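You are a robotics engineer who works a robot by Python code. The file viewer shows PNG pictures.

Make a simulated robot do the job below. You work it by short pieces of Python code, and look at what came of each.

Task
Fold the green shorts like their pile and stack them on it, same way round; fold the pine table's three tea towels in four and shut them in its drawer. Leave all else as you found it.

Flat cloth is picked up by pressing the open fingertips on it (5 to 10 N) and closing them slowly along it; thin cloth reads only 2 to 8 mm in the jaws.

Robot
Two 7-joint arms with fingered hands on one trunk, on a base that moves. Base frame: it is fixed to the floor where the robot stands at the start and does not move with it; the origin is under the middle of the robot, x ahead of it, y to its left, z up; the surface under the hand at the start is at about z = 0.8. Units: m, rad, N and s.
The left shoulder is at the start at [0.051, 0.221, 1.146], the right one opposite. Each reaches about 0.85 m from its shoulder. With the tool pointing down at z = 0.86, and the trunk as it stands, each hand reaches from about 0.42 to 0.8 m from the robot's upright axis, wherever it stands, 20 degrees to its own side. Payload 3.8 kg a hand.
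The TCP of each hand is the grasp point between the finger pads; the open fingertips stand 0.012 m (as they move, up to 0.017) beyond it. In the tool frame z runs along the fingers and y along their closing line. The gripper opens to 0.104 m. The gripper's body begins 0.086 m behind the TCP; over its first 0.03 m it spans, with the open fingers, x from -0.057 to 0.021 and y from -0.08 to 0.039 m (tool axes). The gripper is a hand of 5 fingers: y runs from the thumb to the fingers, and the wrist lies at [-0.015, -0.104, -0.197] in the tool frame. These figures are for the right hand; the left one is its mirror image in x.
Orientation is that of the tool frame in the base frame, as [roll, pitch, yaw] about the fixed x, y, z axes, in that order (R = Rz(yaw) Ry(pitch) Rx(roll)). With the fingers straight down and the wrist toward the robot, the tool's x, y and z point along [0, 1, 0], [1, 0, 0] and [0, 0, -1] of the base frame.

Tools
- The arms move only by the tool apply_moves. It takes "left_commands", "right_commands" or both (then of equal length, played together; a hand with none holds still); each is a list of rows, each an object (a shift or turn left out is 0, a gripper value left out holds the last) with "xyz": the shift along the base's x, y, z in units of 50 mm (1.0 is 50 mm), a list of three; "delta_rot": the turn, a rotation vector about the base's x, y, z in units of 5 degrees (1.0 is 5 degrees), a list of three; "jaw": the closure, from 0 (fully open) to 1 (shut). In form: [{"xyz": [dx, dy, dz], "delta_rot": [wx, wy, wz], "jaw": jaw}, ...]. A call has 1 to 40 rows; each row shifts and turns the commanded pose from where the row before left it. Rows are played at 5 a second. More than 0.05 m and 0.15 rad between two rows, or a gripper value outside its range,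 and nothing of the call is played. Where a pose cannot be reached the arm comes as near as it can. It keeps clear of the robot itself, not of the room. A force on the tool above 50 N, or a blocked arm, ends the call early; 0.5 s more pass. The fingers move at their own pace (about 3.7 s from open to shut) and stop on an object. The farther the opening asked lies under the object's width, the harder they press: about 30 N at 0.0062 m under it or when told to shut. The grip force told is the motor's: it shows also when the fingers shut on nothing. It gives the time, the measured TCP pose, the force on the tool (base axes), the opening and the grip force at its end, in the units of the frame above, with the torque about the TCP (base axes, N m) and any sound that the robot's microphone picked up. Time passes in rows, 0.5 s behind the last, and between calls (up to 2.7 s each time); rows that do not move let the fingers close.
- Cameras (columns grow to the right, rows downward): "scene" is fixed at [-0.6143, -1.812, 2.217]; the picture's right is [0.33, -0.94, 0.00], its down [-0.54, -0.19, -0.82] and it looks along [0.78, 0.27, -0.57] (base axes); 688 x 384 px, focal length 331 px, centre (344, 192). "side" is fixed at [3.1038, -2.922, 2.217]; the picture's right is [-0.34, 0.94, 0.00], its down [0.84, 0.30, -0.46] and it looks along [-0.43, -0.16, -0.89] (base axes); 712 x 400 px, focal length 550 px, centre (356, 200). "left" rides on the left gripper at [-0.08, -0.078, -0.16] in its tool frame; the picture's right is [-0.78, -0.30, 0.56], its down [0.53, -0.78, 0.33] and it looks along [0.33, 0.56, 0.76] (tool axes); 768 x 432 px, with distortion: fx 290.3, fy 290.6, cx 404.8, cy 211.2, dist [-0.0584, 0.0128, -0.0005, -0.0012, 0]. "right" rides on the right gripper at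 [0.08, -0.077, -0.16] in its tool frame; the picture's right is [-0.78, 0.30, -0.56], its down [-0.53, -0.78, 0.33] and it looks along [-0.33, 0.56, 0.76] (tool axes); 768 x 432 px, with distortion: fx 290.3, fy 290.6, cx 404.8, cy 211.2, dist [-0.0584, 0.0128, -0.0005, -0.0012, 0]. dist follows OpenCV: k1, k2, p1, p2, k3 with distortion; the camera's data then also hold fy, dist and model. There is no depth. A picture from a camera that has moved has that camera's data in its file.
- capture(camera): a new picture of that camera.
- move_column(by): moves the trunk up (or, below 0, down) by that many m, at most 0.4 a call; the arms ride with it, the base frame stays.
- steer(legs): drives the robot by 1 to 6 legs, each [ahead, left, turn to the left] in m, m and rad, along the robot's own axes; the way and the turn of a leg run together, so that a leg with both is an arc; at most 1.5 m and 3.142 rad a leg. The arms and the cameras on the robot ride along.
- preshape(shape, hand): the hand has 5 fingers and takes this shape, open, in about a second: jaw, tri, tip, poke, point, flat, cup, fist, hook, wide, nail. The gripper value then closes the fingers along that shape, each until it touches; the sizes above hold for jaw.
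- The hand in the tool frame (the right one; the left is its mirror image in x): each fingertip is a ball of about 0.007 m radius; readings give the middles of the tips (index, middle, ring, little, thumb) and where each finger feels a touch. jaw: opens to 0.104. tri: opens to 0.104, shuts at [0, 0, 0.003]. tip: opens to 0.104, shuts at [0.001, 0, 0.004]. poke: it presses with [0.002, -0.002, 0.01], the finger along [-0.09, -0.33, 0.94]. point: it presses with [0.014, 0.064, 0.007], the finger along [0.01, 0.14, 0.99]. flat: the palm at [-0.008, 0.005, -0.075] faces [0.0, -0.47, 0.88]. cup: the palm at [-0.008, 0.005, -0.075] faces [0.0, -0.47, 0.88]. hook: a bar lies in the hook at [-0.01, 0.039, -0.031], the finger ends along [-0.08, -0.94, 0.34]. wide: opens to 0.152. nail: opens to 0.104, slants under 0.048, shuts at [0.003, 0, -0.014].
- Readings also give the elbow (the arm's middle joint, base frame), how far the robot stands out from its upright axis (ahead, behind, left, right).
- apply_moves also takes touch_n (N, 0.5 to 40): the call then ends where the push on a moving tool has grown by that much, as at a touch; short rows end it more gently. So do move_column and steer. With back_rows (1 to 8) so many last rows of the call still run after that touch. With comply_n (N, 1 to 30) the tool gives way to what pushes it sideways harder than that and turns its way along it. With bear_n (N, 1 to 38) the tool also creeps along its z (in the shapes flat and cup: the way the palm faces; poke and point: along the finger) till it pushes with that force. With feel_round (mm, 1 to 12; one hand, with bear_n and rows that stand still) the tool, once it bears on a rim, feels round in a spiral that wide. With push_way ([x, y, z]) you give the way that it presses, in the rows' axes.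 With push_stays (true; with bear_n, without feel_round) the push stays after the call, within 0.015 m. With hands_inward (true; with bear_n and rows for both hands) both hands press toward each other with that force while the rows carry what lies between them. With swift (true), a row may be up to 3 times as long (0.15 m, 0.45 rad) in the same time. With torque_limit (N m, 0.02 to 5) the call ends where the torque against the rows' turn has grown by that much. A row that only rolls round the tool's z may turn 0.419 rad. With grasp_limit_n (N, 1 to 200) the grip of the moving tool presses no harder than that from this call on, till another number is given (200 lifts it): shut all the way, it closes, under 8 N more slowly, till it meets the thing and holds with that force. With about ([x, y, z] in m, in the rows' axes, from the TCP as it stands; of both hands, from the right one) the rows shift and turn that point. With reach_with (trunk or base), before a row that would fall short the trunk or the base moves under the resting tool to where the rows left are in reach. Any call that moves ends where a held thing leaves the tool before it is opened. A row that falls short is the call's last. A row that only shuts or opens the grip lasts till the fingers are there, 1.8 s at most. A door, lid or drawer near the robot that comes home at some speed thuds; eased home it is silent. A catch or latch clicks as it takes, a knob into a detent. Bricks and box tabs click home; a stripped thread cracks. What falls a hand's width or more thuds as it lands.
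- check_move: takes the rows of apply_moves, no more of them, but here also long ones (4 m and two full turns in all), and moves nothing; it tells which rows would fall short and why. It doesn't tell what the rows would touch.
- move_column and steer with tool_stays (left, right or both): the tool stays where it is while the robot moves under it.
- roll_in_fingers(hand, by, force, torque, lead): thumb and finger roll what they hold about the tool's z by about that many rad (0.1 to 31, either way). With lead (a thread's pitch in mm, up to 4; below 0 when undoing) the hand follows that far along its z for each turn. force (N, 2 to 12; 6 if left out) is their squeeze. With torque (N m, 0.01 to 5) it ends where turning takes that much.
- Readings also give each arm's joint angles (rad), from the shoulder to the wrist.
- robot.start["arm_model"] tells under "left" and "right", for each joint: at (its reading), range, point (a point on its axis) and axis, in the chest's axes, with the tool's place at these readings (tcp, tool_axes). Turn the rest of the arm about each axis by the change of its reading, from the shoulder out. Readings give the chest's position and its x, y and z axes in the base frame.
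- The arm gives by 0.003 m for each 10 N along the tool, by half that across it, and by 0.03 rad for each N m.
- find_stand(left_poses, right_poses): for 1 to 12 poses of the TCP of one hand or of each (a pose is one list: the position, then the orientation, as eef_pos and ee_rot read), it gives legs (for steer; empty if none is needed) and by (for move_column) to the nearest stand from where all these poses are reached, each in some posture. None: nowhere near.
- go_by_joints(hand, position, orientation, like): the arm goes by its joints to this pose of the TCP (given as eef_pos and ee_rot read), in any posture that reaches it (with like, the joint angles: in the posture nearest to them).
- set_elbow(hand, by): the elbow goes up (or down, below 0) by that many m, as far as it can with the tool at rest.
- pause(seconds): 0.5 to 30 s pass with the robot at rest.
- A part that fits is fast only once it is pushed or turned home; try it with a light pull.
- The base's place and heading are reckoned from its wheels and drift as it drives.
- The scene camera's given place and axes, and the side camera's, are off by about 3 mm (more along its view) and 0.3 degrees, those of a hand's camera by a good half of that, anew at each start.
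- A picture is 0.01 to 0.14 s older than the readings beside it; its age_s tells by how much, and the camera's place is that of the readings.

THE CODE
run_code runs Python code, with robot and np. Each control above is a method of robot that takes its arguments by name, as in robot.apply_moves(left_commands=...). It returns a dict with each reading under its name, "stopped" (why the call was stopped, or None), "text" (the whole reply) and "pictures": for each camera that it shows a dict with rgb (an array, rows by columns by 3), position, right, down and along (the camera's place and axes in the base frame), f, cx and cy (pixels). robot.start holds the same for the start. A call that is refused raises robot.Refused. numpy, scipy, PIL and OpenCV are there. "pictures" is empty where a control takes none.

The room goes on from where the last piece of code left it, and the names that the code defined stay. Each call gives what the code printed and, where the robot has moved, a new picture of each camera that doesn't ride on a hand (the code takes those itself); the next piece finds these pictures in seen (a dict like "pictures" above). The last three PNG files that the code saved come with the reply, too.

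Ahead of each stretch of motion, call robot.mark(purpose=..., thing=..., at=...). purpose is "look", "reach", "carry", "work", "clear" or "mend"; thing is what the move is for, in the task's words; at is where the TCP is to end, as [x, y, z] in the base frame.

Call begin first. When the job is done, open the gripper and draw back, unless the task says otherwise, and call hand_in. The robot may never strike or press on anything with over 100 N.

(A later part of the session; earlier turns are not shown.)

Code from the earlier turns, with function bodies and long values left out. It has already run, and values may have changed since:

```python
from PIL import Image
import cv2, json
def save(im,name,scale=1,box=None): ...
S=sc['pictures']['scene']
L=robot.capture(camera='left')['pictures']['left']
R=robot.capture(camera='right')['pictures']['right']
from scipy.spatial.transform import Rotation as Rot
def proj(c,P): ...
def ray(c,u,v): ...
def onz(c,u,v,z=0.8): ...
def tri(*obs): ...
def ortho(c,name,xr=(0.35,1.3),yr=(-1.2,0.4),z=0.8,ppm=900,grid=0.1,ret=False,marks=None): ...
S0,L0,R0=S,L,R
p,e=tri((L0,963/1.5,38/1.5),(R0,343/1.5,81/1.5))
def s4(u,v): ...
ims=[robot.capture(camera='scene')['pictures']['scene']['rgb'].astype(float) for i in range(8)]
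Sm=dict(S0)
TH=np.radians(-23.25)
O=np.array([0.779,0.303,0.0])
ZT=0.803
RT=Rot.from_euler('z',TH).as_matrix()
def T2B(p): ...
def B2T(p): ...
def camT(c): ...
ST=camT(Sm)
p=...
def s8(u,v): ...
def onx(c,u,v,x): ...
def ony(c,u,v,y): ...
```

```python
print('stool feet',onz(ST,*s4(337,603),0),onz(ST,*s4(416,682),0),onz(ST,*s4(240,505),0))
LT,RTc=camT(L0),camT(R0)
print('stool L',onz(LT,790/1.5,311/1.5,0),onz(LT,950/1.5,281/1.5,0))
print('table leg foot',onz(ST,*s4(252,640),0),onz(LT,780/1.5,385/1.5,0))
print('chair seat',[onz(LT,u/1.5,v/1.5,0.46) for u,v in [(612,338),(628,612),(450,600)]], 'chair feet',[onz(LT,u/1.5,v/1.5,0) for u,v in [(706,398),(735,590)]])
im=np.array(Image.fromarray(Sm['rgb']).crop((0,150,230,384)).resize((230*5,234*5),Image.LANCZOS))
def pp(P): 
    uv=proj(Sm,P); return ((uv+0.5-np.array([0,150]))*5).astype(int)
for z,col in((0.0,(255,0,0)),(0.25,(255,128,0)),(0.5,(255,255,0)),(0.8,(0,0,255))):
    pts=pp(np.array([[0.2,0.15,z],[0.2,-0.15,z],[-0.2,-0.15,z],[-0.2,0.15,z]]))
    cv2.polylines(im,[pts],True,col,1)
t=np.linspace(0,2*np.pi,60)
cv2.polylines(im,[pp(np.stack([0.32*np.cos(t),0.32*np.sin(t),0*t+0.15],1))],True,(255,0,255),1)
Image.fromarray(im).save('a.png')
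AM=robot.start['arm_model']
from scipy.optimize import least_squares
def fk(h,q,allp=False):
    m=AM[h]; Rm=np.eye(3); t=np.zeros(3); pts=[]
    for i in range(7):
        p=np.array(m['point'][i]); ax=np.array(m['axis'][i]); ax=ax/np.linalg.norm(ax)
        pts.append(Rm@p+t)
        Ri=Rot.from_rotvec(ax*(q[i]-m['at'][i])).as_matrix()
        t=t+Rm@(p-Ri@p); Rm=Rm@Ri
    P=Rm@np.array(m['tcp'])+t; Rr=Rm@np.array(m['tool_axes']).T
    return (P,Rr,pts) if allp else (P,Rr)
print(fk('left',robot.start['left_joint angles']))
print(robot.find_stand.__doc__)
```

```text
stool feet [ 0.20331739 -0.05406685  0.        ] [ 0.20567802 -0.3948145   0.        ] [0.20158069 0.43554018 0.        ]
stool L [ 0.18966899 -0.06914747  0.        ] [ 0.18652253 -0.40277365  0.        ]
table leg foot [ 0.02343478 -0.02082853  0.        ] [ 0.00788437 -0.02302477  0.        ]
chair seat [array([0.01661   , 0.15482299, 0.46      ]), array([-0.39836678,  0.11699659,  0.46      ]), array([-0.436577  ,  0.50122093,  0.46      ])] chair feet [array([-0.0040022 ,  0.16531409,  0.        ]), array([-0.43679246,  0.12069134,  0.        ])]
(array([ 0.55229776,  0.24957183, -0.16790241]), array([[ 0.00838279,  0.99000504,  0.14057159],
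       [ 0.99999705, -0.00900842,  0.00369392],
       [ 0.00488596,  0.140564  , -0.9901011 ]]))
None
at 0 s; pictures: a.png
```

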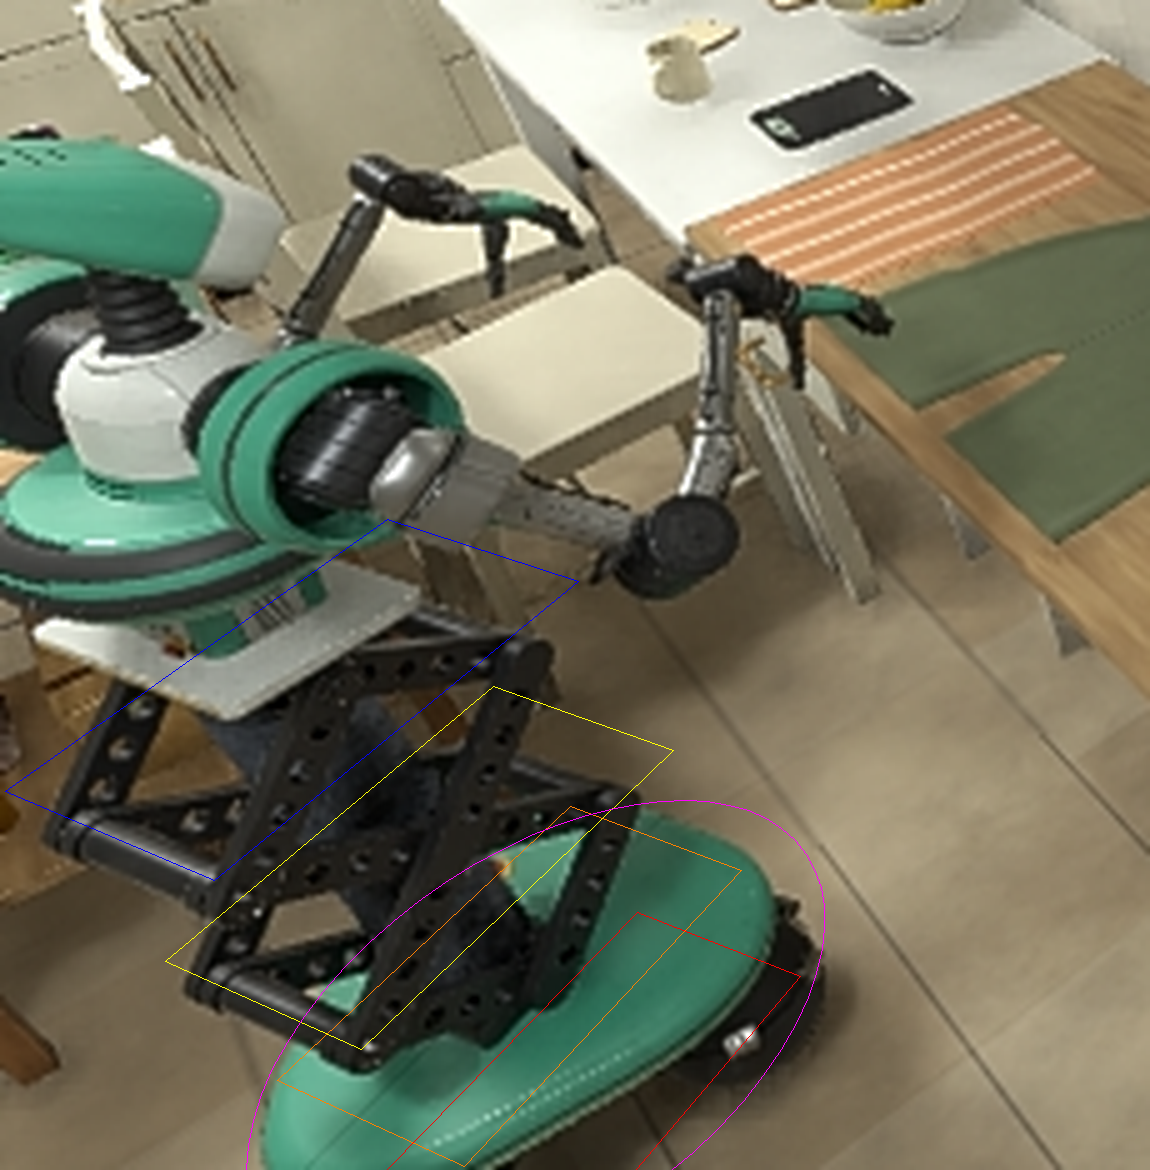

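```python
def Rz(d): return Rot.from_euler('z',d,degrees=True).as_matrix()
def Rx(d): return Rot.from_euler('x',d,degrees=True).as_matrix()
def Ry(d): return Rot.from_euler('y',d,degrees=True).as_matrix()
RD=np.array([[0,1,0],[1,0,0],[0,0,-1.]]).T
def ori(yaw=0,pitch=0,roll=0):
    # table frame; pitch>0: fingers point forward (away from wrist); roll>0: fingers point to the left
    return Rz(yaw)@Ry(-pitch)@Rx(roll)@RD
CH_P=np.array([0.0097,-0.001,1.1511]); CH_R=np.array(robot.start['chest axes']).T
def ik(h,P,Rm,q0=None,tries=4,stand=(0,0,0),dz=0,chR=None,chP=None):
    a,b,phi=stand; Rs=Rz(phi)
    chR=CH_R if chR is None else chR; chP=CH_P if chP is None else chP
    Pc=chR.T@(Rs.T@(np.array(P)-[a,b,0])-chP-[0,0,dz]); Rc=chR.T@Rs.T@Rm
    rg=np.array(AM[h]['range']); lo=rg[:,0]+0.05; hi=rg[:,1]-0.05
    q0=np.array(AM[h]['at']) if q0 is None else np.array(q0)
    def res(q,w=0.004):
        p,r=fk(h,q); return np.r_[(p-Pc)*5,Rot.from_matrix(r@Rc.T).as_rotvec(),w*(q-q0)]
    best=None; rs=np.random.RandomState(0)
    for i in range(tries):
        qi=np.clip(q0+(rs.randn(7)*0.7 if i else 0),lo+1e-3,hi-1e-3)
        s=least_squares(res,qi,bounds=(lo,hi),max_nfev=40,xtol=1e-4,ftol=1e-5)
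        r=res(s.x); e=(np.linalg.norm(r[:3])/5,np.linalg.norm(r[3:6]))
        if best is None or s.cost<best[0]: best=(s.cost,s.x,e)
        if e[0]<0.001 and e[1]<0.01: break
    q=best[1]; _,_,pts=fk(h,q,True)
    w=lambda p: Rs@(chR@p+chP+[0,0,dz])+[a,b,0]
    return q,best[2],w(pts[3]),w(pts[5])
def show(h,P,Rm,stand,dz=0,q0=None):
    q,e,el,wr=ik(h,P,Rm,stand=stand,dz=dz,q0=q0)
    print(h[0],np.round(P,2),'err %.3f %.2f'%e,'q',np.round(q,2),'elb',np.round(el,2),'wr',np.round(wr,2)); return q
np.set_printoptions(suppress=True,precision=4,linewidth=160)
import time; t0=time.time()
for st in [(-0.27,-0.50,30),(-0.27,-0.55,40),(-0.27,-0.45,20)]:
    print('start',st)
    show('right',[0.47,-0.50,0.815],ori(65),st); show('left',[0.09,-0.39,0.815],ori(75),st); show('left',[0.09,-0.39,0.815],ori(-80),st)
for st in [(-0.27,-0.90,30),(-0.27,-1.0,40),(-0.27,-0.85,20)]:
    print('end',st)
    show('right',[0.47,-0.87,0.84],Rx(40)@ori(65),st); show('left',[0.09,-0.98,0.84],Rx(40)@ori(75),st); show('left',[0.09,-0.98,0.84],Rx(40)@ori(-80),st)
print(time.time()-t0)
```

```text
start (-0.27, -0.5, 30)
r [ 0.47 -0.5   0.82] err 0.000 0.00 q [ 0.9   0.55 -0.17  0.98  0.98 -1.28 -0.82] elb [ 0.13 -0.7   0.98] wr [ 0.44 -0.6   1.01]
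l [ 0.09 -0.39  0.82] err 0.000 0.00 q [ 1.48 -0.07 -1.78  1.69  0.96 -1.96  2.55] elb [-0.07 -0.19  1.07] wr [ 0.05 -0.49  1.01]
l [ 0.09 -0.39  0.82] err 0.000 0.00 q [ 0.55  0.02 -0.65  1.75  0.89 -1.73 -0.98] elb [-0.21 -0.23  0.89] wr [ 0.09 -0.28  1.01]
start (-0.27, -0.55, 40)
r [ 0.47 -0.5   0.82] err 0.000 0.00 q [ 0.71  0.69 -0.06  1.15  1.02 -1.26 -0.68] elb [ 0.14 -0.74  0.97] wr [ 0.44 -0.6   1.01]
l [ 0.09 -0.39  0.82] err 0.000 0.00 q [ 0.33 -0.35 -0.96  1.66 -0.76 -1.96  1.28] elb [-0.24 -0.4   0.89] wr [ 0.05 -0.49  1.01]
l [ 0.09 -0.39  0.82] err 0.000 0.00 q [ 0.64 -0.09 -0.65  1.56  0.9  -1.79 -1.15] elb [-0.22 -0.28  0.9 ] wr [ 0.09 -0.28  1.01]
start (-0.27, -0.45, 20)
r [ 0.47 -0.5   0.82] err 0.000 0.00 q [ 1.12  0.39 -0.27  0.69  0.97 -1.26 -0.99] elb [ 0.11 -0.66  1.02] wr [ 0.44 -0.6   1.01]
l [ 0.09 -0.39  0.82] err 0.000 0.00 q [ 1.54 -0.06 -1.82  1.7   1.12 -1.96  2.74] elb [-0.02 -0.17  1.09] wr [ 0.05 -0.49  1.01]
l [ 0.09 -0.39  0.82] err 0.000 0.00 q [ 0.48  0.11 -0.65  1.89  0.86 -1.66 -0.82] elb [-0.19 -0.17  0.88] wr [ 0.09 -0.28  1.01]
end (-0.27, -0.9, 30)
r [ 0.47 -0.87  0.84] err 0.000 0.00 q [ 0.84  0.43  0.26  0.76  1.44 -1.27 -1.22] elb [ 0.11 -1.08  0.96] wr [ 0.44 -1.07  0.93]
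l [ 0.09 -0.98  0.84] err 0.081 0.47 q [ 0.17 -0.35 -1.5   1.44 -1.33 -1.96  1.47] elb [-0.26 -0.79  0.88] wr [-0.08 -1.06  0.93]
l [ 0.09 -0.98  0.84] err 0.024 0.13 q [ 1.32 -0.35 -1.57  1.44  1.06 -1.55 -0.19] elb [-0.06 -0.67  1.04] wr [ 0.07 -0.98  1.06]
end (-0.27, -1.0, 40)
r [ 0.47 -0.87  0.84] err 0.000 0.00 q [ 0.66  0.56  0.1   0.97  1.67 -1.02 -1.09] elb [ 0.12 -1.17  0.95] wr [ 0.44 -1.07  0.93]
l [ 0.09 -0.98  0.84] err 0.051 0.30 q [ 0.23 -0.35 -1.49  1.43 -1.31 -1.96  1.39] elb [-0.27 -0.88  0.88] wr [-0.05 -1.12  0.92]
l [ 0.09 -0.98  0.84] err 0.006 0.03 q [ 1.32 -0.35 -1.57  1.43  1.06 -1.62 -0.38] elb [-0.1  -0.74  1.04] wr [ 0.08 -1.01  1.06]
end (-0.27, -0.85, 20)
r [ 0.47 -0.87  0.84] err 0.002 0.01 q [ 1.22  0.36  0.22  0.2   1.33 -1.29 -1.5 ] elb [ 0.13 -1.06  1.04] wr [ 0.43 -1.07  0.93]
l [ 0.09 -0.98  0.84] err 0.091 0.57 q [ 0.18 -0.35 -1.43  1.44 -1.32 -1.96  1.52] elb [-0.24 -0.74  0.88] wr [-0.09 -1.03  0.93]
l [ 0.09 -0.98  0.84] err 0.023 0.13 q [ 1.36 -0.35 -1.57  1.37  1.1  -1.53 -0.07] elb [-0.02 -0.66  1.05] wr [ 0.07 -0.98  1.06]
1.297248363494873
at 0 s; pictures: none, as the robot has not moved
```

```python
def ride(p,s1,s2):
    p=np.array(p,float); return Rz(s2[2]-s1[2])@(p-[s1[0],s1[1],0])+[s2[0],s2[1],0]
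for s1,s2 in [((-0.27,-0.68,36),(-0.27,-1.08,48)),((-0.27,-0.66,30),(-0.27,-1.06,42)),((-0.27,-0.70,30),(-0.26,-1.10,40))]:
    print(s1,s2)
    qr=show('right',[0.455,-0.495,0.815],ori(62),s1); ql=show('left',[0.085,-0.40,0.815],ori(-80),s1)
    pr=[0.44,-0.55,0.93]; pl=[0.09,-0.51,0.99]
    qr=show('right',pr,ori(58),s1,q0=qr); ql=show('left',pl,ori(-85),s1,q0=ql)
    print('  ride',ride(pr,s1,s2),ride(pl,s1,s2))
    show('right',[0.455,-0.865,0.84],Rx(30)@ori(75),s2,q0=qr); show('left',[0.085,-0.965,0.84],Rx(25)@ori(-80),s2,q0=ql)
```

```text
(-0.27, -0.68, 36) (-0.27, -1.08, 48)
r [ 0.46 -0.5   0.82] err 0.000 0.00 q [ 1.03  0.38 -0.34  0.89  0.8  -1.13 -0.5 ] elb [ 0.15 -0.78  0.99] wr [ 0.42 -0.59  1.01]
l [ 0.08 -0.4   0.82] err 0.000 0.00 q [ 0.69  0.08 -0.42  1.5   0.99 -1.89 -1.33] elb [-0.22 -0.36  0.91] wr [ 0.08 -0.29  1.01]
r [ 0.44 -0.55  0.93] err 0.000 0.00 q [ 0.98  0.55 -0.25  1.3   0.82 -1.42 -0.28] elb [ 0.15 -0.83  1.  ] wr [ 0.4  -0.65  1.13]
l [ 0.09 -0.51  0.99] err 0.000 0.00 q [ 1.03 -0.   -0.63  1.66  1.32 -1.96 -0.82] elb [-0.15 -0.35  0.98] wr [ 0.1  -0.4   1.19]
  ride [ 0.3975 -0.8052  0.93  ] [ 0.0468 -0.8389  0.99  ]
r [ 0.46 -0.86  0.84] err 0.000 0.00 q [ 0.67  0.49  0.25  1.06  1.3  -1.12 -1.04] elb [ 0.14 -1.17  0.94] wr [ 0.44 -1.05  0.96]
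l [ 0.08 -0.96  0.84] err 0.000 0.00 q [ 0.99 -0.21 -1.21  1.51  0.88 -1.73 -0.8 ] elb [-0.19 -0.79  0.97] wr [ 0.08 -0.95  1.06]
(-0.27, -0.66, 30) (-0.27, -1.06, 42)
r [ 0.46 -0.5   0.82] err 0.000 0.00 q [ 1.12  0.26 -0.36  0.74  0.79 -1.11 -0.59] elb [ 0.13 -0.76  1.01] wr [ 0.42 -0.59  1.01]
l [ 0.08 -0.4   0.82] err 0.000 0.00 q [ 0.6   0.17 -0.38  1.65  1.02 -1.87 -1.24] elb [-0.22 -0.33  0.9 ] wr [ 0.08 -0.29  1.01]
r [ 0.44 -0.55  0.93] err 0.000 0.00 q [ 1.06  0.44 -0.29  1.2   0.79 -1.42 -0.35] elb [ 0.14 -0.81  1.  ] wr [ 0.4  -0.65  1.13]
l [ 0.09 -0.51  0.99] err 0.000 0.00 q [ 0.98  0.06 -0.59  1.78  1.31 -1.96 -0.73] elb [-0.14 -0.33  0.97] wr [ 0.1  -0.4   1.19]
  ride [ 0.4016 -0.8048  0.93  ] [ 0.0509 -0.8384  0.99  ]
r [ 0.46 -0.86  0.84] err 0.000 0.00 q [ 0.78  0.41  0.2   0.97  1.25 -1.15 -1.09] elb [ 0.13 -1.16  0.95] wr [ 0.44 -1.05  0.96]
l [ 0.08 -0.96  0.84] err 0.000 0.00 q [ 0.96 -0.15 -1.19  1.58  0.85 -1.75 -0.71] elb [-0.17 -0.77  0.96] wr [ 0.08 -0.95  1.06]
(-0.27, -0.7, 30) (-0.26, -1.1, 40)
r [ 0.46 -0.5   0.82] err 0.000 0.00 q [ 1.25  0.14 -0.35  0.49  0.73 -1.02 -0.63] elb [ 0.14 -0.76  1.04] wr [ 0.42 -0.59  1.01]
l [ 0.08 -0.4   0.82] err 0.000 0.00 q [ 0.67  0.28 -0.4   1.58  1.13 -1.84 -1.28] elb [-0.23 -0.34  0.91] wr [ 0.08 -0.29  1.01]
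r [ 0.44 -0.55  0.93] err 0.000 0.00 q [ 1.12  0.33 -0.3   1.1   0.7  -1.4  -0.35] elb [ 0.14 -0.82  1.01] wr [ 0.4  -0.65  1.13]
l [ 0.09 -0.51  0.99] err 0.000 0.00 q [ 1.    0.16 -0.56  1.75  1.38 -1.96 -0.79] elb [-0.15 -0.34  0.97] wr [ 0.1  -0.4   1.19]
  ride [ 0.4132 -0.829   0.93  ] [ 0.0615 -0.8504  0.99  ]
r [ 0.46 -0.86  0.84] err 0.000 0.00 q [ 0.86  0.32  0.11  0.9   1.21 -1.09 -1.08] elb [ 0.14 -1.18  0.96] wr [ 0.44 -1.05  0.96]
l [ 0.08 -0.96  0.84] err 0.000 0.00 q [ 0.95 -0.01 -1.13  1.69  0.89 -1.77 -0.74] elb [-0.18 -0.78  0.95] wr [ 0.08 -0.95  1.06]
at 0 s; pictures: none, as the robot has not moved
```

```python
from scipy.spatial.transform import Slerp
ST8=dict(robot.start)
def upd(r):
    for k,v in r.items():
        if k not in('pictures',): ST8[k]=v
    return r
def pose(h):
    return B2T(ST8[h+'_eef_pos']), RT.T@Rot.from_euler('xyz',ST8[h+'_ee_rot']).as_matrix()
def stand():
    x,y,t=ST8['robot x, y, heading']; p=B2T([x,y,0]); return np.array([p[0],p[1],np.degrees(t-TH)])
def rep(r=None):
    if r is not None and r.get('stopped'): print('STOPPED:',r['stopped'])
    for h in('left','right'):
        p,Rm=pose(h)
        print(h,'p',np.round(p,4),'z',np.round(Rm[:,2],2),'y',np.round(Rm[:,1],2),'F',np.round(np.array(ST8[h+'_force'])@RT,1),'w',ST8[h+'_gripper_width'],'g',ST8[h+'_grasp_force'],'elb',np.round(B2T(ST8[h+'_elbow']),2),'q',np.round(ST8[h+'_joint angles'],2))
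    print('t',ST8['t'],'stand',np.round(stand(),3),'chest',ST8['chest position'])
def drive(a,b,phi,**kw):
    s=stand(); d=Rz(-s[2])@np.array([a-s[0],b-s[1],0]); dt=np.radians(phi-s[2])
    # a leg is an arc: way and turn run together
    if abs(dt)>1e-3:
        V=np.array([[np.sin(dt),-(1-np.cos(dt))],[1-np.cos(dt),np.sin(dt)]])/dt
        v=np.linalg.solve(V,d[:2])
    else: v=d[:2]
    r=upd(robot.steer(legs=[[float(v[0]),float(v[1]),float(dt)]],**kw)); rep(r); return r
def cap(n): return camT(robot.capture(camera=n)['pictures'][n])
def mark(p,t,at): robot.mark(purpose=p,thing=t,at=[float(x) for x in T2B(at)])
print(stand())
mark('reach','green shorts',[0.455,-0.495,0.815])
r=drive(-0.27,-0.66,33)
print(r['text'])
L=cap('left');R=cap('right')
save(L,'l.png',1.5);save(R,'r.png',1.5)
```

```text
[-0.5949 -0.5842 23.25  ]
left p [ 0.0402 -0.163   0.9061] z [-0.  0. -1.] y [ 0.84  0.54 -0.  ] F [0.  0.  0.2] w 0.1037 g 0.0 elb [-0.3  -0.29  0.9 ] q [ 0.52  0.37 -0.07  2.    0.34 -1.68  0.2 ]
right p [ 0.3061 -0.5255  0.8631] z [-0.  0. -1.] y [ 0.83  0.55 -0.  ] F [0.3 0.3 0.1] w 0.1037 g 0.1 elb [ 0.09 -0.87  0.93] q [ 0.62  0.56 -0.42  1.89  0.43 -1.48  0.51]
t 3.0 stand [-0.267 -0.664 33.219] chest [0.279, -0.1977, 1.1509]
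t: 3.0
left_eef_pos: [0.7516, 0.1374, 0.9061]
left_ee_rot: [-3.138, -0.003, 1.733]
left_force: [0.0, 0.0, 0.2]
left_torque: [-0.02, 0.02, -0.01]
left_gripper_width: 0.1037
left_grasp_force: 0.0
left_shape: jaw
left_fingertips: [[-0.0057, 0.0585, 0.0019], [0.0112, 0.0585, 0.0039], [0.0282, 0.0603, 0.0004], [0.0429, 0.0567, -0.0193], [0.0002, -0.0588, 0.0021]]
left_joint angles: [0.515, 0.37, -0.068, 2.005, 0.34, -1.684, 0.204]
left_elbow: [0.3871, 0.1511, 0.902]
right_eef_pos: [0.8528, -0.3007, 0.8631]
right_ee_rot: [3.142, -0.004, 1.752]
right_force: [0.4, 0.2, 0.1]
right_torque: [-0.03, 0.06, 0.0]
right_gripper_width: 0.1037
right_grasp_force: 0.1
right_shape: jaw
right_fingertips: [[0.0059, 0.0579, 0.0033], [-0.0111, 0.059, 0.0042], [-0.0277, 0.0594, 0.0004], [-0.0432, 0.0566, -0.0197], [0.0005, -0.0584, 0.0024]]
right_joint angles: [0.618, 0.555, -0.415, 1.888, 0.428, -1.48, 0.506]
right_elbow: [0.518, -0.527, 0.9321]
trunk travel left (down, up): [-0.224, 0.233]
robot x, y, heading: [0.2714, -0.2017, 0.174]
stands out: [0.64, 0.34, 0.39, 0.44]
chest position: [0.279, -0.1977, 1.1509]
chest axes: [[0.9751, 0.1692, -0.143], [-0.1709, 0.9853, 0.0005], [0.141, 0.024, 0.9897]]
at 3 s; pictures: scene, side, l.png, r.png
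```

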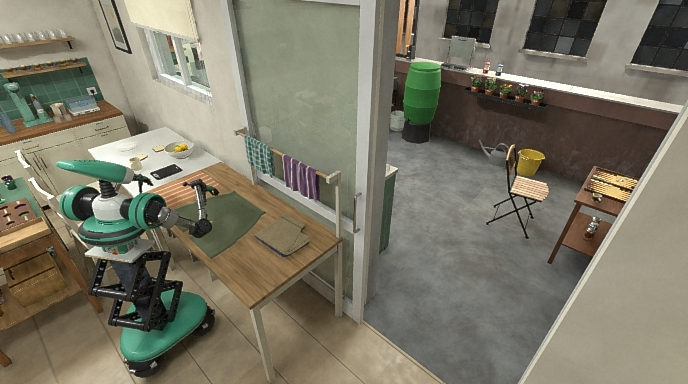

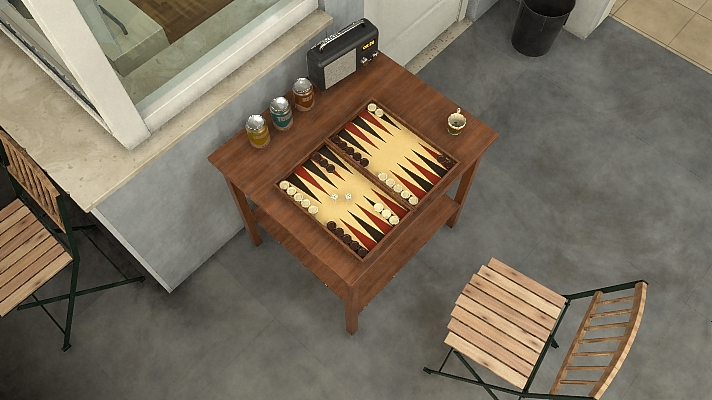

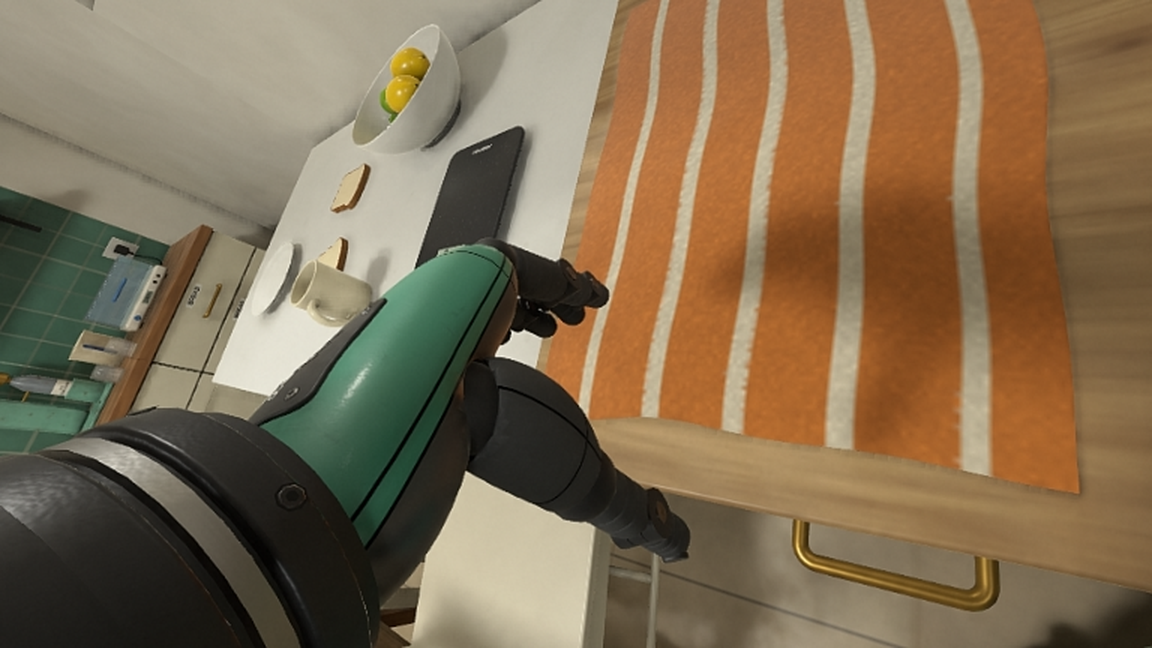

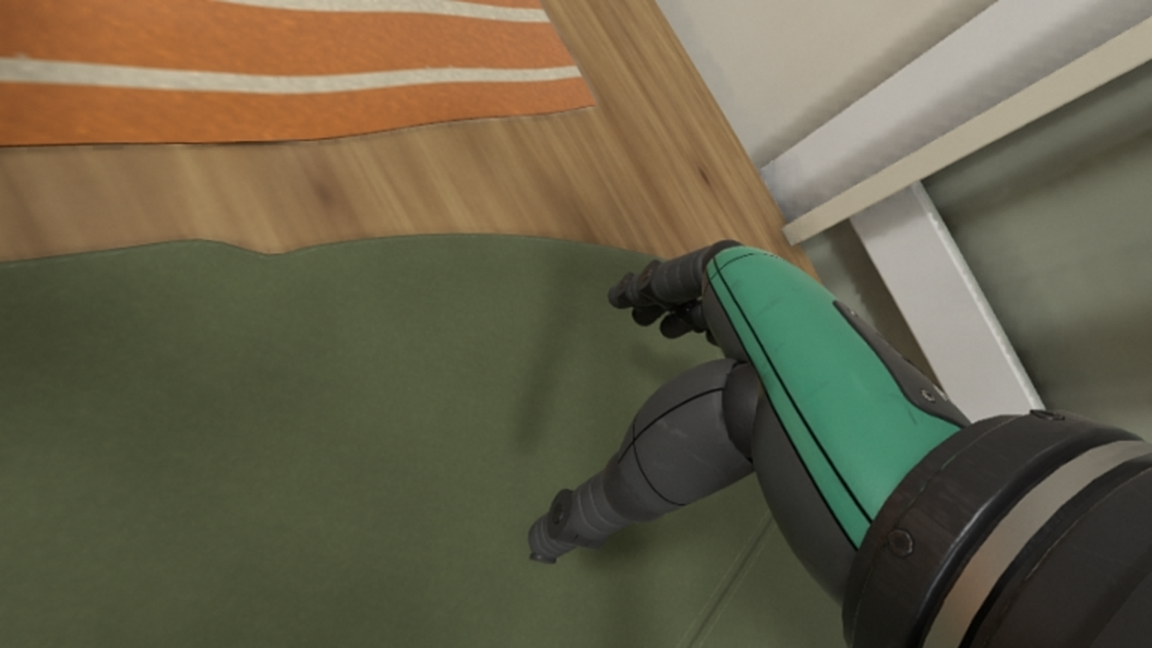

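```python
from scipy.interpolate import PchipInterpolator
JAW={'left':0.0,'right':0.0}
def jw(w): return float(np.clip(1-w/0.104,0,1))
def mkrows(paths,v=0.04,w=0.13,nmin=1,hold=0,ease=True,start=None):
    # paths: hand -> list of (pos,R or None,jaw or None), same count of waypoints for both hands
    D={}
    for h,wp in paths.items():
        p0,R0_=pose(h) if not(start and h in start) else start[h]
        P=[np.array(p0)];Rs=[R0_];J=[JAW[h]]
        for x in wp:
            x=list(x)+[None]*3
            P.append(P[-1] if x[0] is None else np.array(x[0],float)); Rs.append(Rs[-1] if x[1] is None else x[1]); J.append(J[-1] if x[2] is None else x[2])
        D[h]=(np.array(P),Rot.from_matrix(np.array(Rs)),np.array(J))
    K=len(next(iter(D.values()))[0]); seg=np.zeros(K-1)
    vv=np.broadcast_to(v,(K-1,))
    for P,Rs,J in D.values():
        seg=np.maximum(seg,np.maximum(np.linalg.norm(np.diff(P,axis=0),axis=1)/vv,(Rs[1:]*Rs[:-1].inv()).magnitude()/w))
    seg=np.maximum(seg,0.3); T=np.r_[0,np.cumsum(seg)]
    n=max(int(np.ceil(T[-1]))+(1 if ease else 0),nmin)
    while True:
        wts=np.ones(n)
        if ease and n>=3: wts[0]=wts[-1]=0.5
        s=np.r_[0,np.cumsum(wts)]/wts.sum()*T[-1]; s[-1]=T[-1]
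        out={};ok=True
        for h,(P,Rs,J) in D.items():
            Pi=PchipInterpolator(T,P)(s) if K>2 else P[0]+np.outer(s/T[-1],P[1]-P[0])
            Ri=Slerp(T,Rs)(s); Ji=np.interp(s,T,J)
            dP=np.diff(Pi,axis=0)@RT.T; dR=(Ri[1:]*Ri[:-1].inv()).as_rotvec()@RT.T
            if np.linalg.norm(dP,axis=1).max()>0.049 or np.linalg.norm(dR,axis=1).max()>0.147: ok=False
            rows=[{'xyz':(a/0.05).tolist(),'delta_rot':(np.degrees(b)/5).tolist(),'jaw':float(np.clip(j,0,1))} for a,b,j in zip(dP,dR,Ji[1:])]
            rows+=[{'jaw':float(J[-1])}]*hold
            out[h+'_commands']=rows
        if ok: return out
        n+=1
def chk(paths,**k):
    rows=mkrows(paths,**k); r=robot.check_move(**rows); print(len(next(iter(rows.values()))),'rows;',r['text']); return r
def play(rows,quiet=False,**kw):
    r=upd(robot.apply_moves(**rows,**kw))
    for h in('left','right'):
        if h+'_commands' in rows:
            for x in rows[h+'_commands']:
                if 'jaw' in x: JAW[h]=x['jaw']
    if not quiet: rep(r)
    elif r.get('stopped'): print('STOPPED',r['stopped'])
    extra=[l for l in r['text'].split('\n') if not any(l.startswith(k) for k in('t:','left_','right_','trunk travel','robot x','stands out','chest '))]
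    if extra: print('|'.join(extra))
    return r
def mv(paths,v=0.04,w=0.13,nmin=1,hold=0,ease=True,start=None,quiet=False,**kw):
    return play(mkrows(paths,v,w,nmin,hold,ease,start),quiet,**kw)
P={'left':[([0.085,-0.40,0.865],ori(-80),jw(0.06))],'right':[([0.455,-0.495,0.865],ori(62),jw(0.06))]}
r=chk(P); print(r.keys())
```

```text
17 rows; every row is in reach
left fingertips at the last pose, as now bent (base frame): [[0.679, -0.153, 0.862], [0.696, -0.158, 0.861], [0.712, -0.162, 0.865], [0.727, -0.163, 0.884], [0.712, -0.04, 0.863]]
right fingertips at the last pose, as now bent (base frame): [[1.043, -0.29, 0.863], [1.054, -0.303, 0.862], [1.065, -0.316, 0.866], [1.072, -0.329, 0.885], [0.955, -0.368, 0.864]]
dict_keys(['stopped', 'text', 'every row is in reach', 'left fingertips at the last pose, as now bent (base frame)', 'right fingertips at the last pose, as now bent (base frame)', 'pictures'])
at 3 s; pictures: scene, side
```

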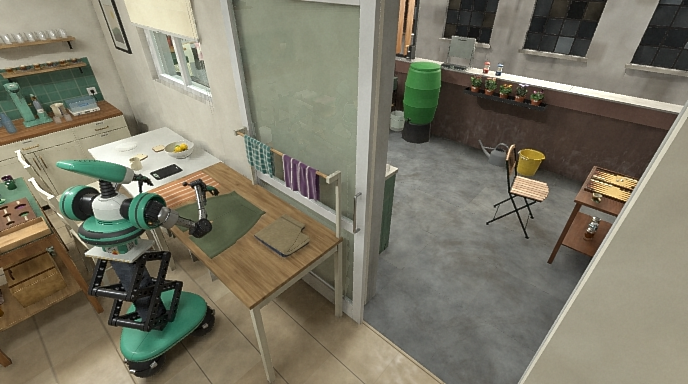

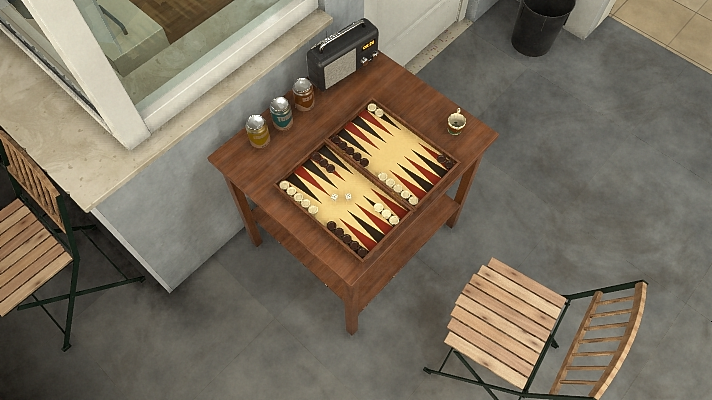

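```python
L1,R1=L,R
r=mv(P)
print(ST8['left_fingertips'],ST8['right_fingertips'])
def tips(h):
    p,Rm=pose(h); return p+np.array(ST8[h+'_fingertips'])@Rm.T
L=cap('left');R=cap('right')
save(L,'l.png',1.5);save(R,'r.png',1.5)
a=ortho(L,'',(-0.05,0.6),(-0.9,-0.2),ZT,1000,ret=True)
ortho(L,'a.png',(-0.05,0.6),(-0.9,-0.2),ZT,1000,0.05,marks=tips('left'))
ortho(R,'b.png',(-0.05,0.6),(-0.9,-0.2),ZT,1000,0.05,marks=tips('right'))
def cat(names,out):
    I=[Image.open(n) for n in names]; W=sum(i.width for i in I);H=max(i.height for i in I); o=Image.new('RGB',(W,H));x=0
    for i in I: o.paste(i,(x,0)); x+=i.width
    o.save(out)
save(L,'l.png',1.5);save(R,'r.png',1.5);cat(['a.png','b.png'],'c.png')
```

```text
left p [ 0.0843 -0.4     0.865 ] z [-0.    0.01 -1.  ] y [ 0.18 -0.98 -0.01] F [-0.   0.1 -0.1] w 0.0602 g 0.0 elb [-0.22 -0.28  0.94] q [ 0.82  0.3  -0.6   1.65  1.28 -1.78 -1.08]
right p [ 0.4545 -0.4949  0.865 ] z [-0.  0. -1.] y [0.47 0.88 0.  ] F [ 0.1  0.2 -0.2] w 0.0605 g 0.1 elb [ 0.15 -0.78  1.01] q [ 1.11  0.41 -0.43  0.94  0.87 -1.2  -0.45]
t 6.8 stand [-0.267 -0.664 33.219] chest [0.2785, -0.1975, 1.1509]
left joints allow a turn about the tool's z of: [2.269, -2.618]|right joints allow a turn about the tool's z of: [1.745, -0.349]
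[[-0.0067, 0.0377, 0.0041], [0.011, 0.037, 0.0043], [0.0273, 0.0383, 0.0003], [0.0432, 0.0388, -0.0123], [0.0002, -0.0381, 0.0027]] [[0.0053, 0.0363, 0.0038], [-0.0115, 0.0367, 0.0041], [-0.0267, 0.0382, 0.0001], [-0.0429, 0.0395, -0.0122], [-0.0002, -0.0382, 0.0026]]
at 7 s; pictures: scene, side, l.png, r.png, c.png
```

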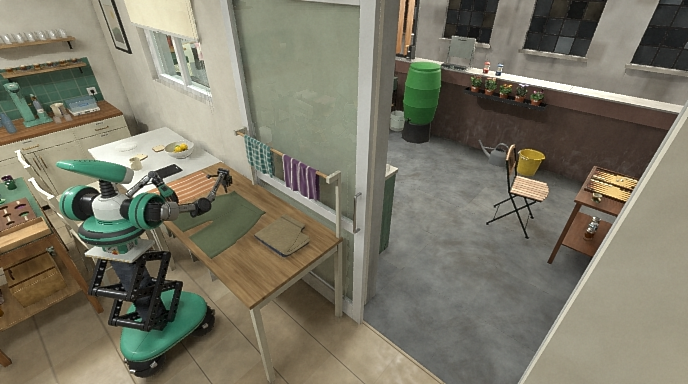

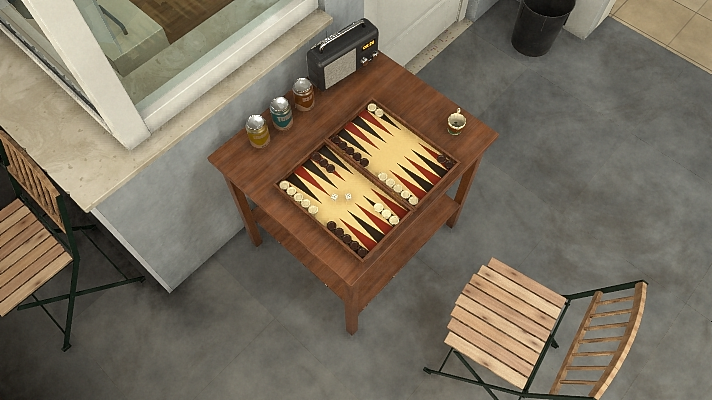

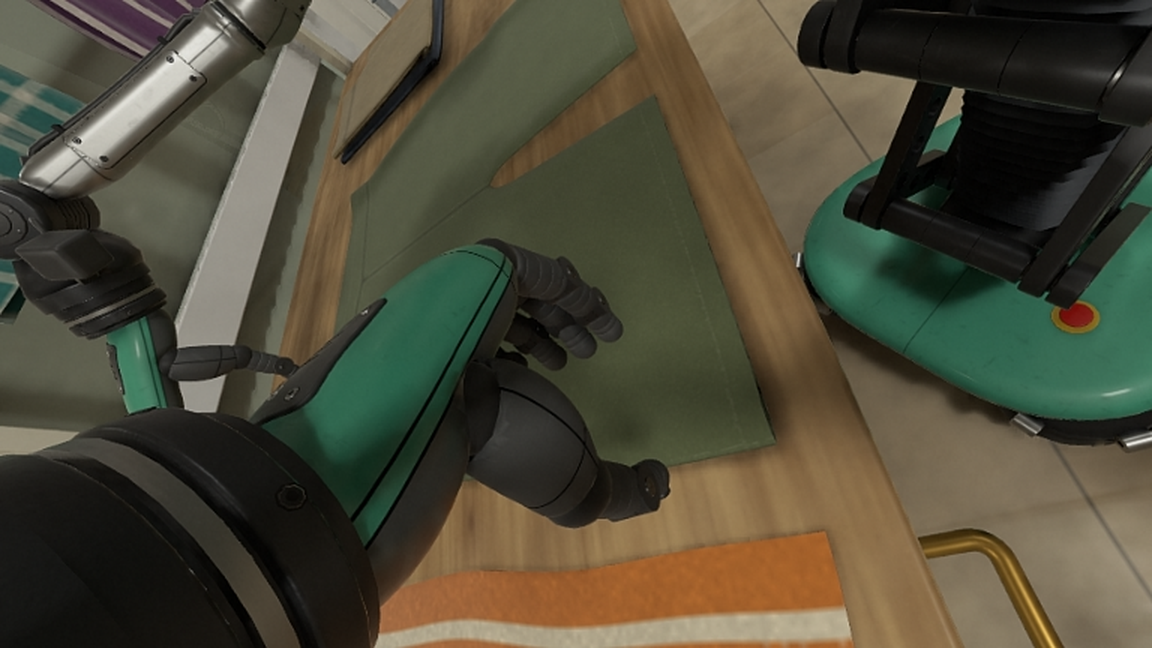

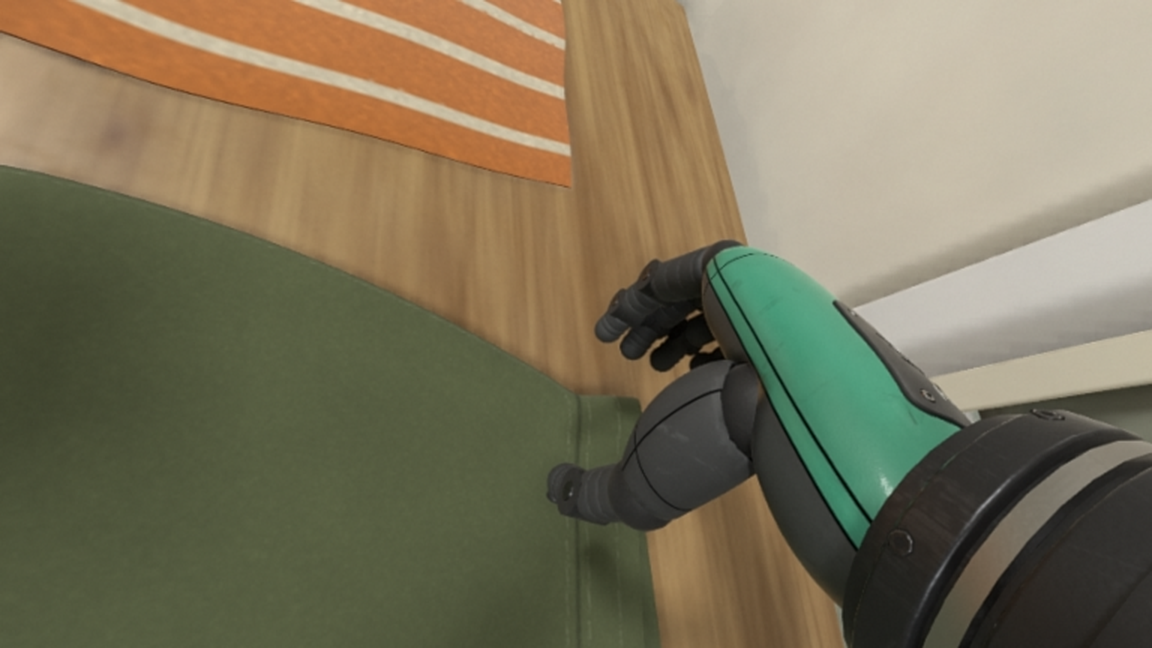

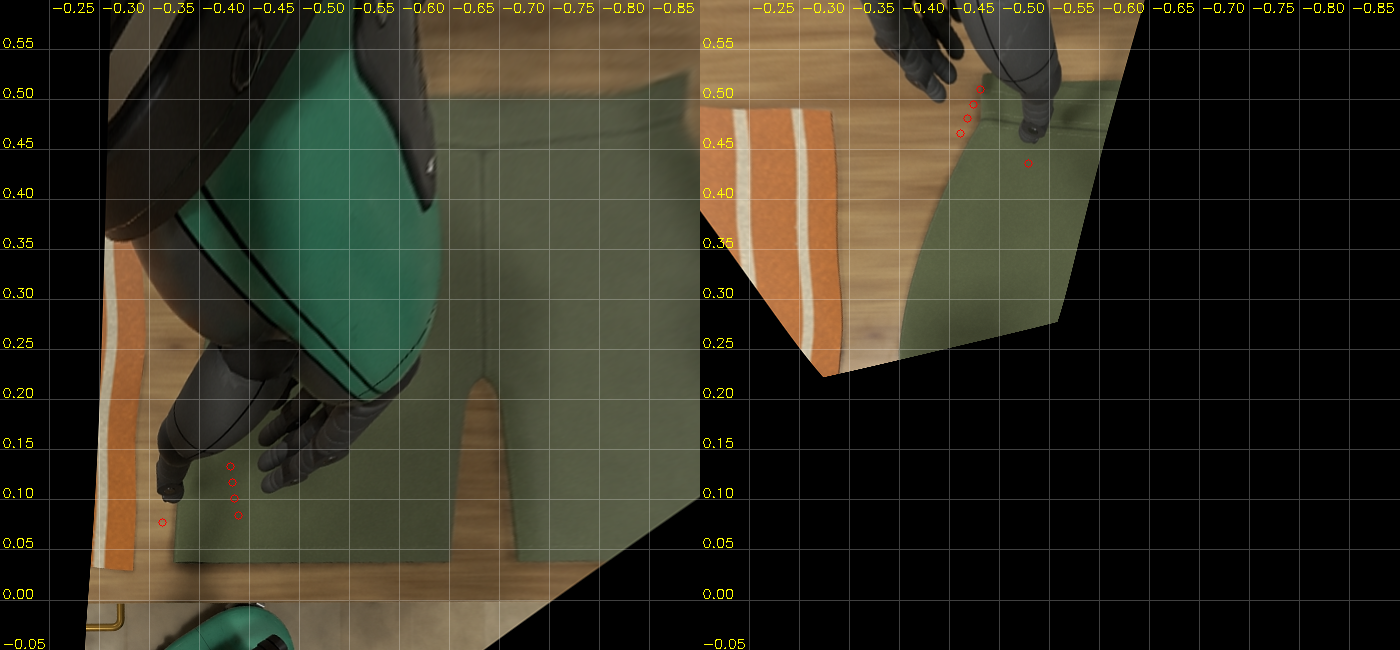

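```python
def capm(n,k=5):
    cs=[robot.capture(camera=n)['pictures'][n] for i in range(k)]
    c=dict(cs[0]); c['rgb']=np.mean([x['rgb'].astype(float) for x in cs],0).astype(np.uint8); return camT(c)
L2=capm('left')
im=Image.fromarray(L2['rgb']).crop((200,0,330,130)).resize((1040,1040),Image.LANCZOS).rotate(-90)
im=Image.fromarray(np.clip((np.array(im)/255.)**0.7*255,0,255).astype(np.uint8)); im.save('a.png')
print('pile near-left corner', tri((L2,425/1.5,45/1.5),(ST,245+108/12-0.5,205+360/12-0.5)))
print('pile far-left corner', tri((L2,335/1.5,156/1.5),(ST,245+478/12-0.5,205+108/12-0.5)))
```

```text
pile near-left corner (array([ 0.3205, -1.0309,  0.8275]), [0.0021287856589889687, 0.0021287856589892623])
pile far-left corner (array([ 0.5827, -1.0065,  0.8208]), [0.0038251907668330975, 0.003825190766833364])
at 7 s; pictures: a.png
```

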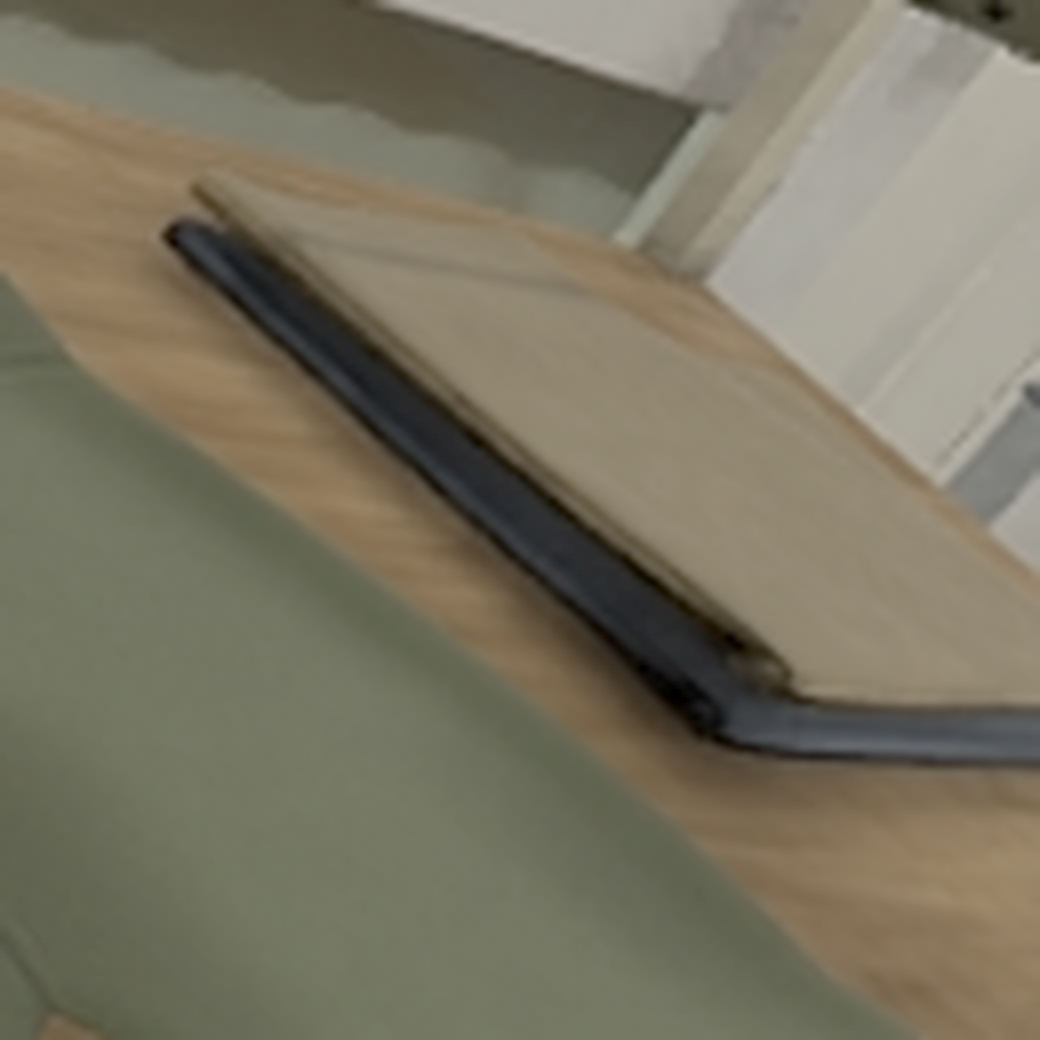

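```python
r=mv({'left':[([0.082,-0.404,0.826],None,None)],'right':[([0.455,-0.499,0.828],None,None)]},v=0.025,quiet=True)
rep()
def still(hs,n,jaw=None): return {h+'_commands':[{'jaw':JAW[h] if jaw is None else jaw}]*n for h in hs}
r=play(still(['left','right'],6),bear_n=7)
print(r['text'])
```

```text
left joints allow a turn about the tool's z of: [2.269, -2.793]|right joints allow a turn about the tool's z of: [1.745, -0.349]
left p [ 0.0819 -0.4039  0.8251] z [ 0.  0. -1.] y [ 0.18 -0.98 -0.  ] F [-0.1 -0.2  0. ] w 0.0605 g 0.0 elb [-0.24 -0.29  0.93] q [ 0.76  0.32 -0.63  1.62  1.25 -1.71 -1.14]
right p [ 0.4552 -0.4988  0.828 ] z [-0.  0. -1.] y [0.47 0.88 0.  ] F [ 0.1  0.  -0.1] w 0.0605 g 0.0 elb [ 0.14 -0.78  1.  ] q [ 1.07  0.4  -0.43  0.89  0.88 -1.13 -0.49]
t 7.9 stand [-0.267 -0.664 33.219] chest [0.2787, -0.1974, 1.1512]
left p [ 0.0817 -0.4043  0.8106] z [ 0.  0. -1.] y [ 0.18 -0.98 -0.  ] F [0.1 0.  4.3] w 0.0602 g 0.0 elb [-0.24 -0.29  0.93] q [ 0.74  0.32 -0.64  1.6   1.23 -1.68 -1.18]
right p [ 0.4543 -0.4983  0.814 ] z [ 0.  0. -1.] y [0.47 0.88 0.  ] F [0.8 0.8 4.5] w 0.0602 g 0.1 elb [ 0.14 -0.78  1.  ] q [ 1.06  0.39 -0.43  0.86  0.88 -1.1  -0.52]
t 9.4 stand [-0.267 -0.664 33.219] chest [0.277, -0.1975, 1.1514]
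left joints allow a turn about the tool's z of: [2.269, -2.793]|right joints allow a turn about the tool's z of: [1.745, -0.349]
t: 9.4
left_eef_pos: [0.6945, -0.1007, 0.8106]
left_ee_rot: [3.142, -0.005, -0.227]
left_force: [0.1, 0.0, 4.3]
left_mean force: [0.05, -0.24, 0.75]
left_torque: [-0.16, 0.05, -0.02]
left_gripper_width: 0.0602
left_grasp_force: 0.0
left_shape: jaw
left_fingertips: [[-0.0067, 0.0377, 0.0041], [0.011, 0.037, 0.0043], [0.0273, 0.0383, 0.0003], [0.0432, 0.0388, -0.0123], [0.0002, -0.0381, 0.0027]]
left_joint angles: [0.74, 0.316, -0.639, 1.6, 1.234, -1.681, -1.176]
left_elbow: [0.443, 0.1309, 0.9251]
right_eef_pos: [0.9997, -0.3342, 0.814]
right_ee_rot: [3.138, 0.0, 2.245]
right_force: [1.0, 0.4, 4.5]
right_mean force: [0.42, 0.08, 0.75]
right_torque: [-0.16, 0.18, 0.02]
right_gripper_width: 0.0602
right_grasp_force: 0.1
right_shape: jaw
right_fingertips: [[0.0053, 0.0363, 0.0038], [-0.0115, 0.0367, 0.0041], [-0.0267, 0.0382, 0.0001], [-0.0429, 0.0395, -0.0122], [-0.0002, -0.0382, 0.0026]]
right_joint angles: [1.061, 0.387, -0.428, 0.855, 0.878, -1.101, -0.517]
right_elbow: [0.6031, -0.4662, 0.9999]
left joints allow a turn about the tool's z of: [2.269, -2.793]
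right joints allow a turn about the tool's z of: [1.745, -0.349]
trunk travel left (down, up): [-0.224, 0.233]
robot x, y, heading: [0.2714, -0.2017, 0.174]
stands out: [0.77, 0.34, 0.37, 0.39]
chest position: [0.277, -0.1975, 1.1514]
chest axes: [[0.9754, 0.1693, -0.141], [-0.171, 0.9853, -0.0003], [0.1389, 0.0244, 0.99]]
at 9 s; pictures: scene, side
```

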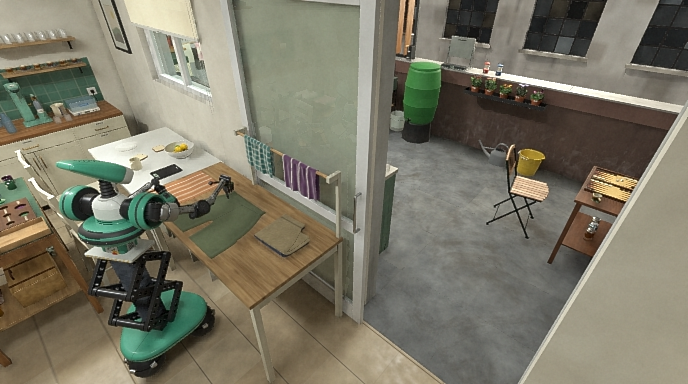

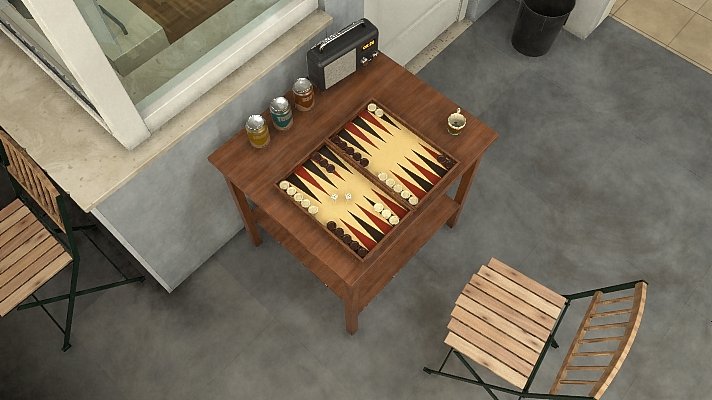

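```python
def pinchrows(h,n=14,shift=(0,0,0),tilt=(0,0,0),pre=2,post=3,j1=1.0):
    j0=JAW[h]; rows=[]
    for i in range(pre): rows.append({'delta_rot':((RT@np.array(tilt,float))/5/pre).tolist(),'jaw':j0})
    for i in range(n): rows.append({'xyz':((RT@np.array(shift,float))/0.05/n).tolist(),'jaw':j0+(j1-j0)*(i+1)/n})
    rows+=[{'jaw':j1}]*post
    return rows
_,Rl=pose('left');_,Rr=pose('right')
# rotation about tool x by +t lowers the +y (finger) side
rows={'left_commands':pinchrows('left',shift=Rl[:,1]*0.015,tilt=-Rl[:,0]*3,pre=3),'right_commands':pinchrows('right',shift=-Rr[:,1]*0.015,tilt=Rr[:,0]*1.5,pre=3)}
r=play(rows,bear_n=7)
print([l for l in r['text'].split('\n') if 'tip' in l or 'touch' in l or 'torque' in l])
L=cap('left');R=cap('right')
save(L,'l.png',1.5);save(R,'r.png',1.5)
```

```text
left p [ 0.0841 -0.4181  0.8099] z [ 0.01 -0.06 -1.  ] y [ 0.18 -0.98  0.06] F [-1.6  0.9  8.3] w 0.0095 g 29.5 elb [-0.24 -0.3   0.92] q [ 0.72  0.3  -0.63  1.59  1.26 -1.67 -1.18]
right p [ 0.4496 -0.5119  0.813 ] z [-0.01 -0.01 -1.  ] y [ 0.47  0.88 -0.01] F [1.6 1.3 6.3] w 0.0078 g 30.1 elb [ 0.14 -0.79  0.99] q [ 1.02  0.42 -0.42  0.92  0.88 -1.13 -0.5 ]
t 13.9 stand [-0.267 -0.664 33.219] chest [0.277, -0.1976, 1.1513]
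left joints allow a turn about the tool's z of: [2.269, -2.793]|right joints allow a turn about the tool's z of: [1.745, -0.349]
['left_torque: [-0.11, 0.08, -0.04]', 'left_fingertips: [[-0.004, 0.0145, 0.0046], [0.0108, 0.0125, 0.0015], [0.0277, 0.009, 0.0013], [0.0428, 0.011, -0.0117], [0.0, 0.0021, -0.0025]]', 'right_torque: [0.08, -0.01, -0.04]', 'right_fingertips: [[0.0151, 0.0116, 0.0021], [-0.0107, 0.0101, 0.0017], [-0.0283, 0.008, 0.0009], [-0.0431, 0.01, -0.012], [0.0038, 0.0051, -0.0035]]', 'right_touch: [[0.0124, 0.0143, 0.0128], -, -, -, -]']
at 14 s; pictures: scene, side, l.png, r.png
```

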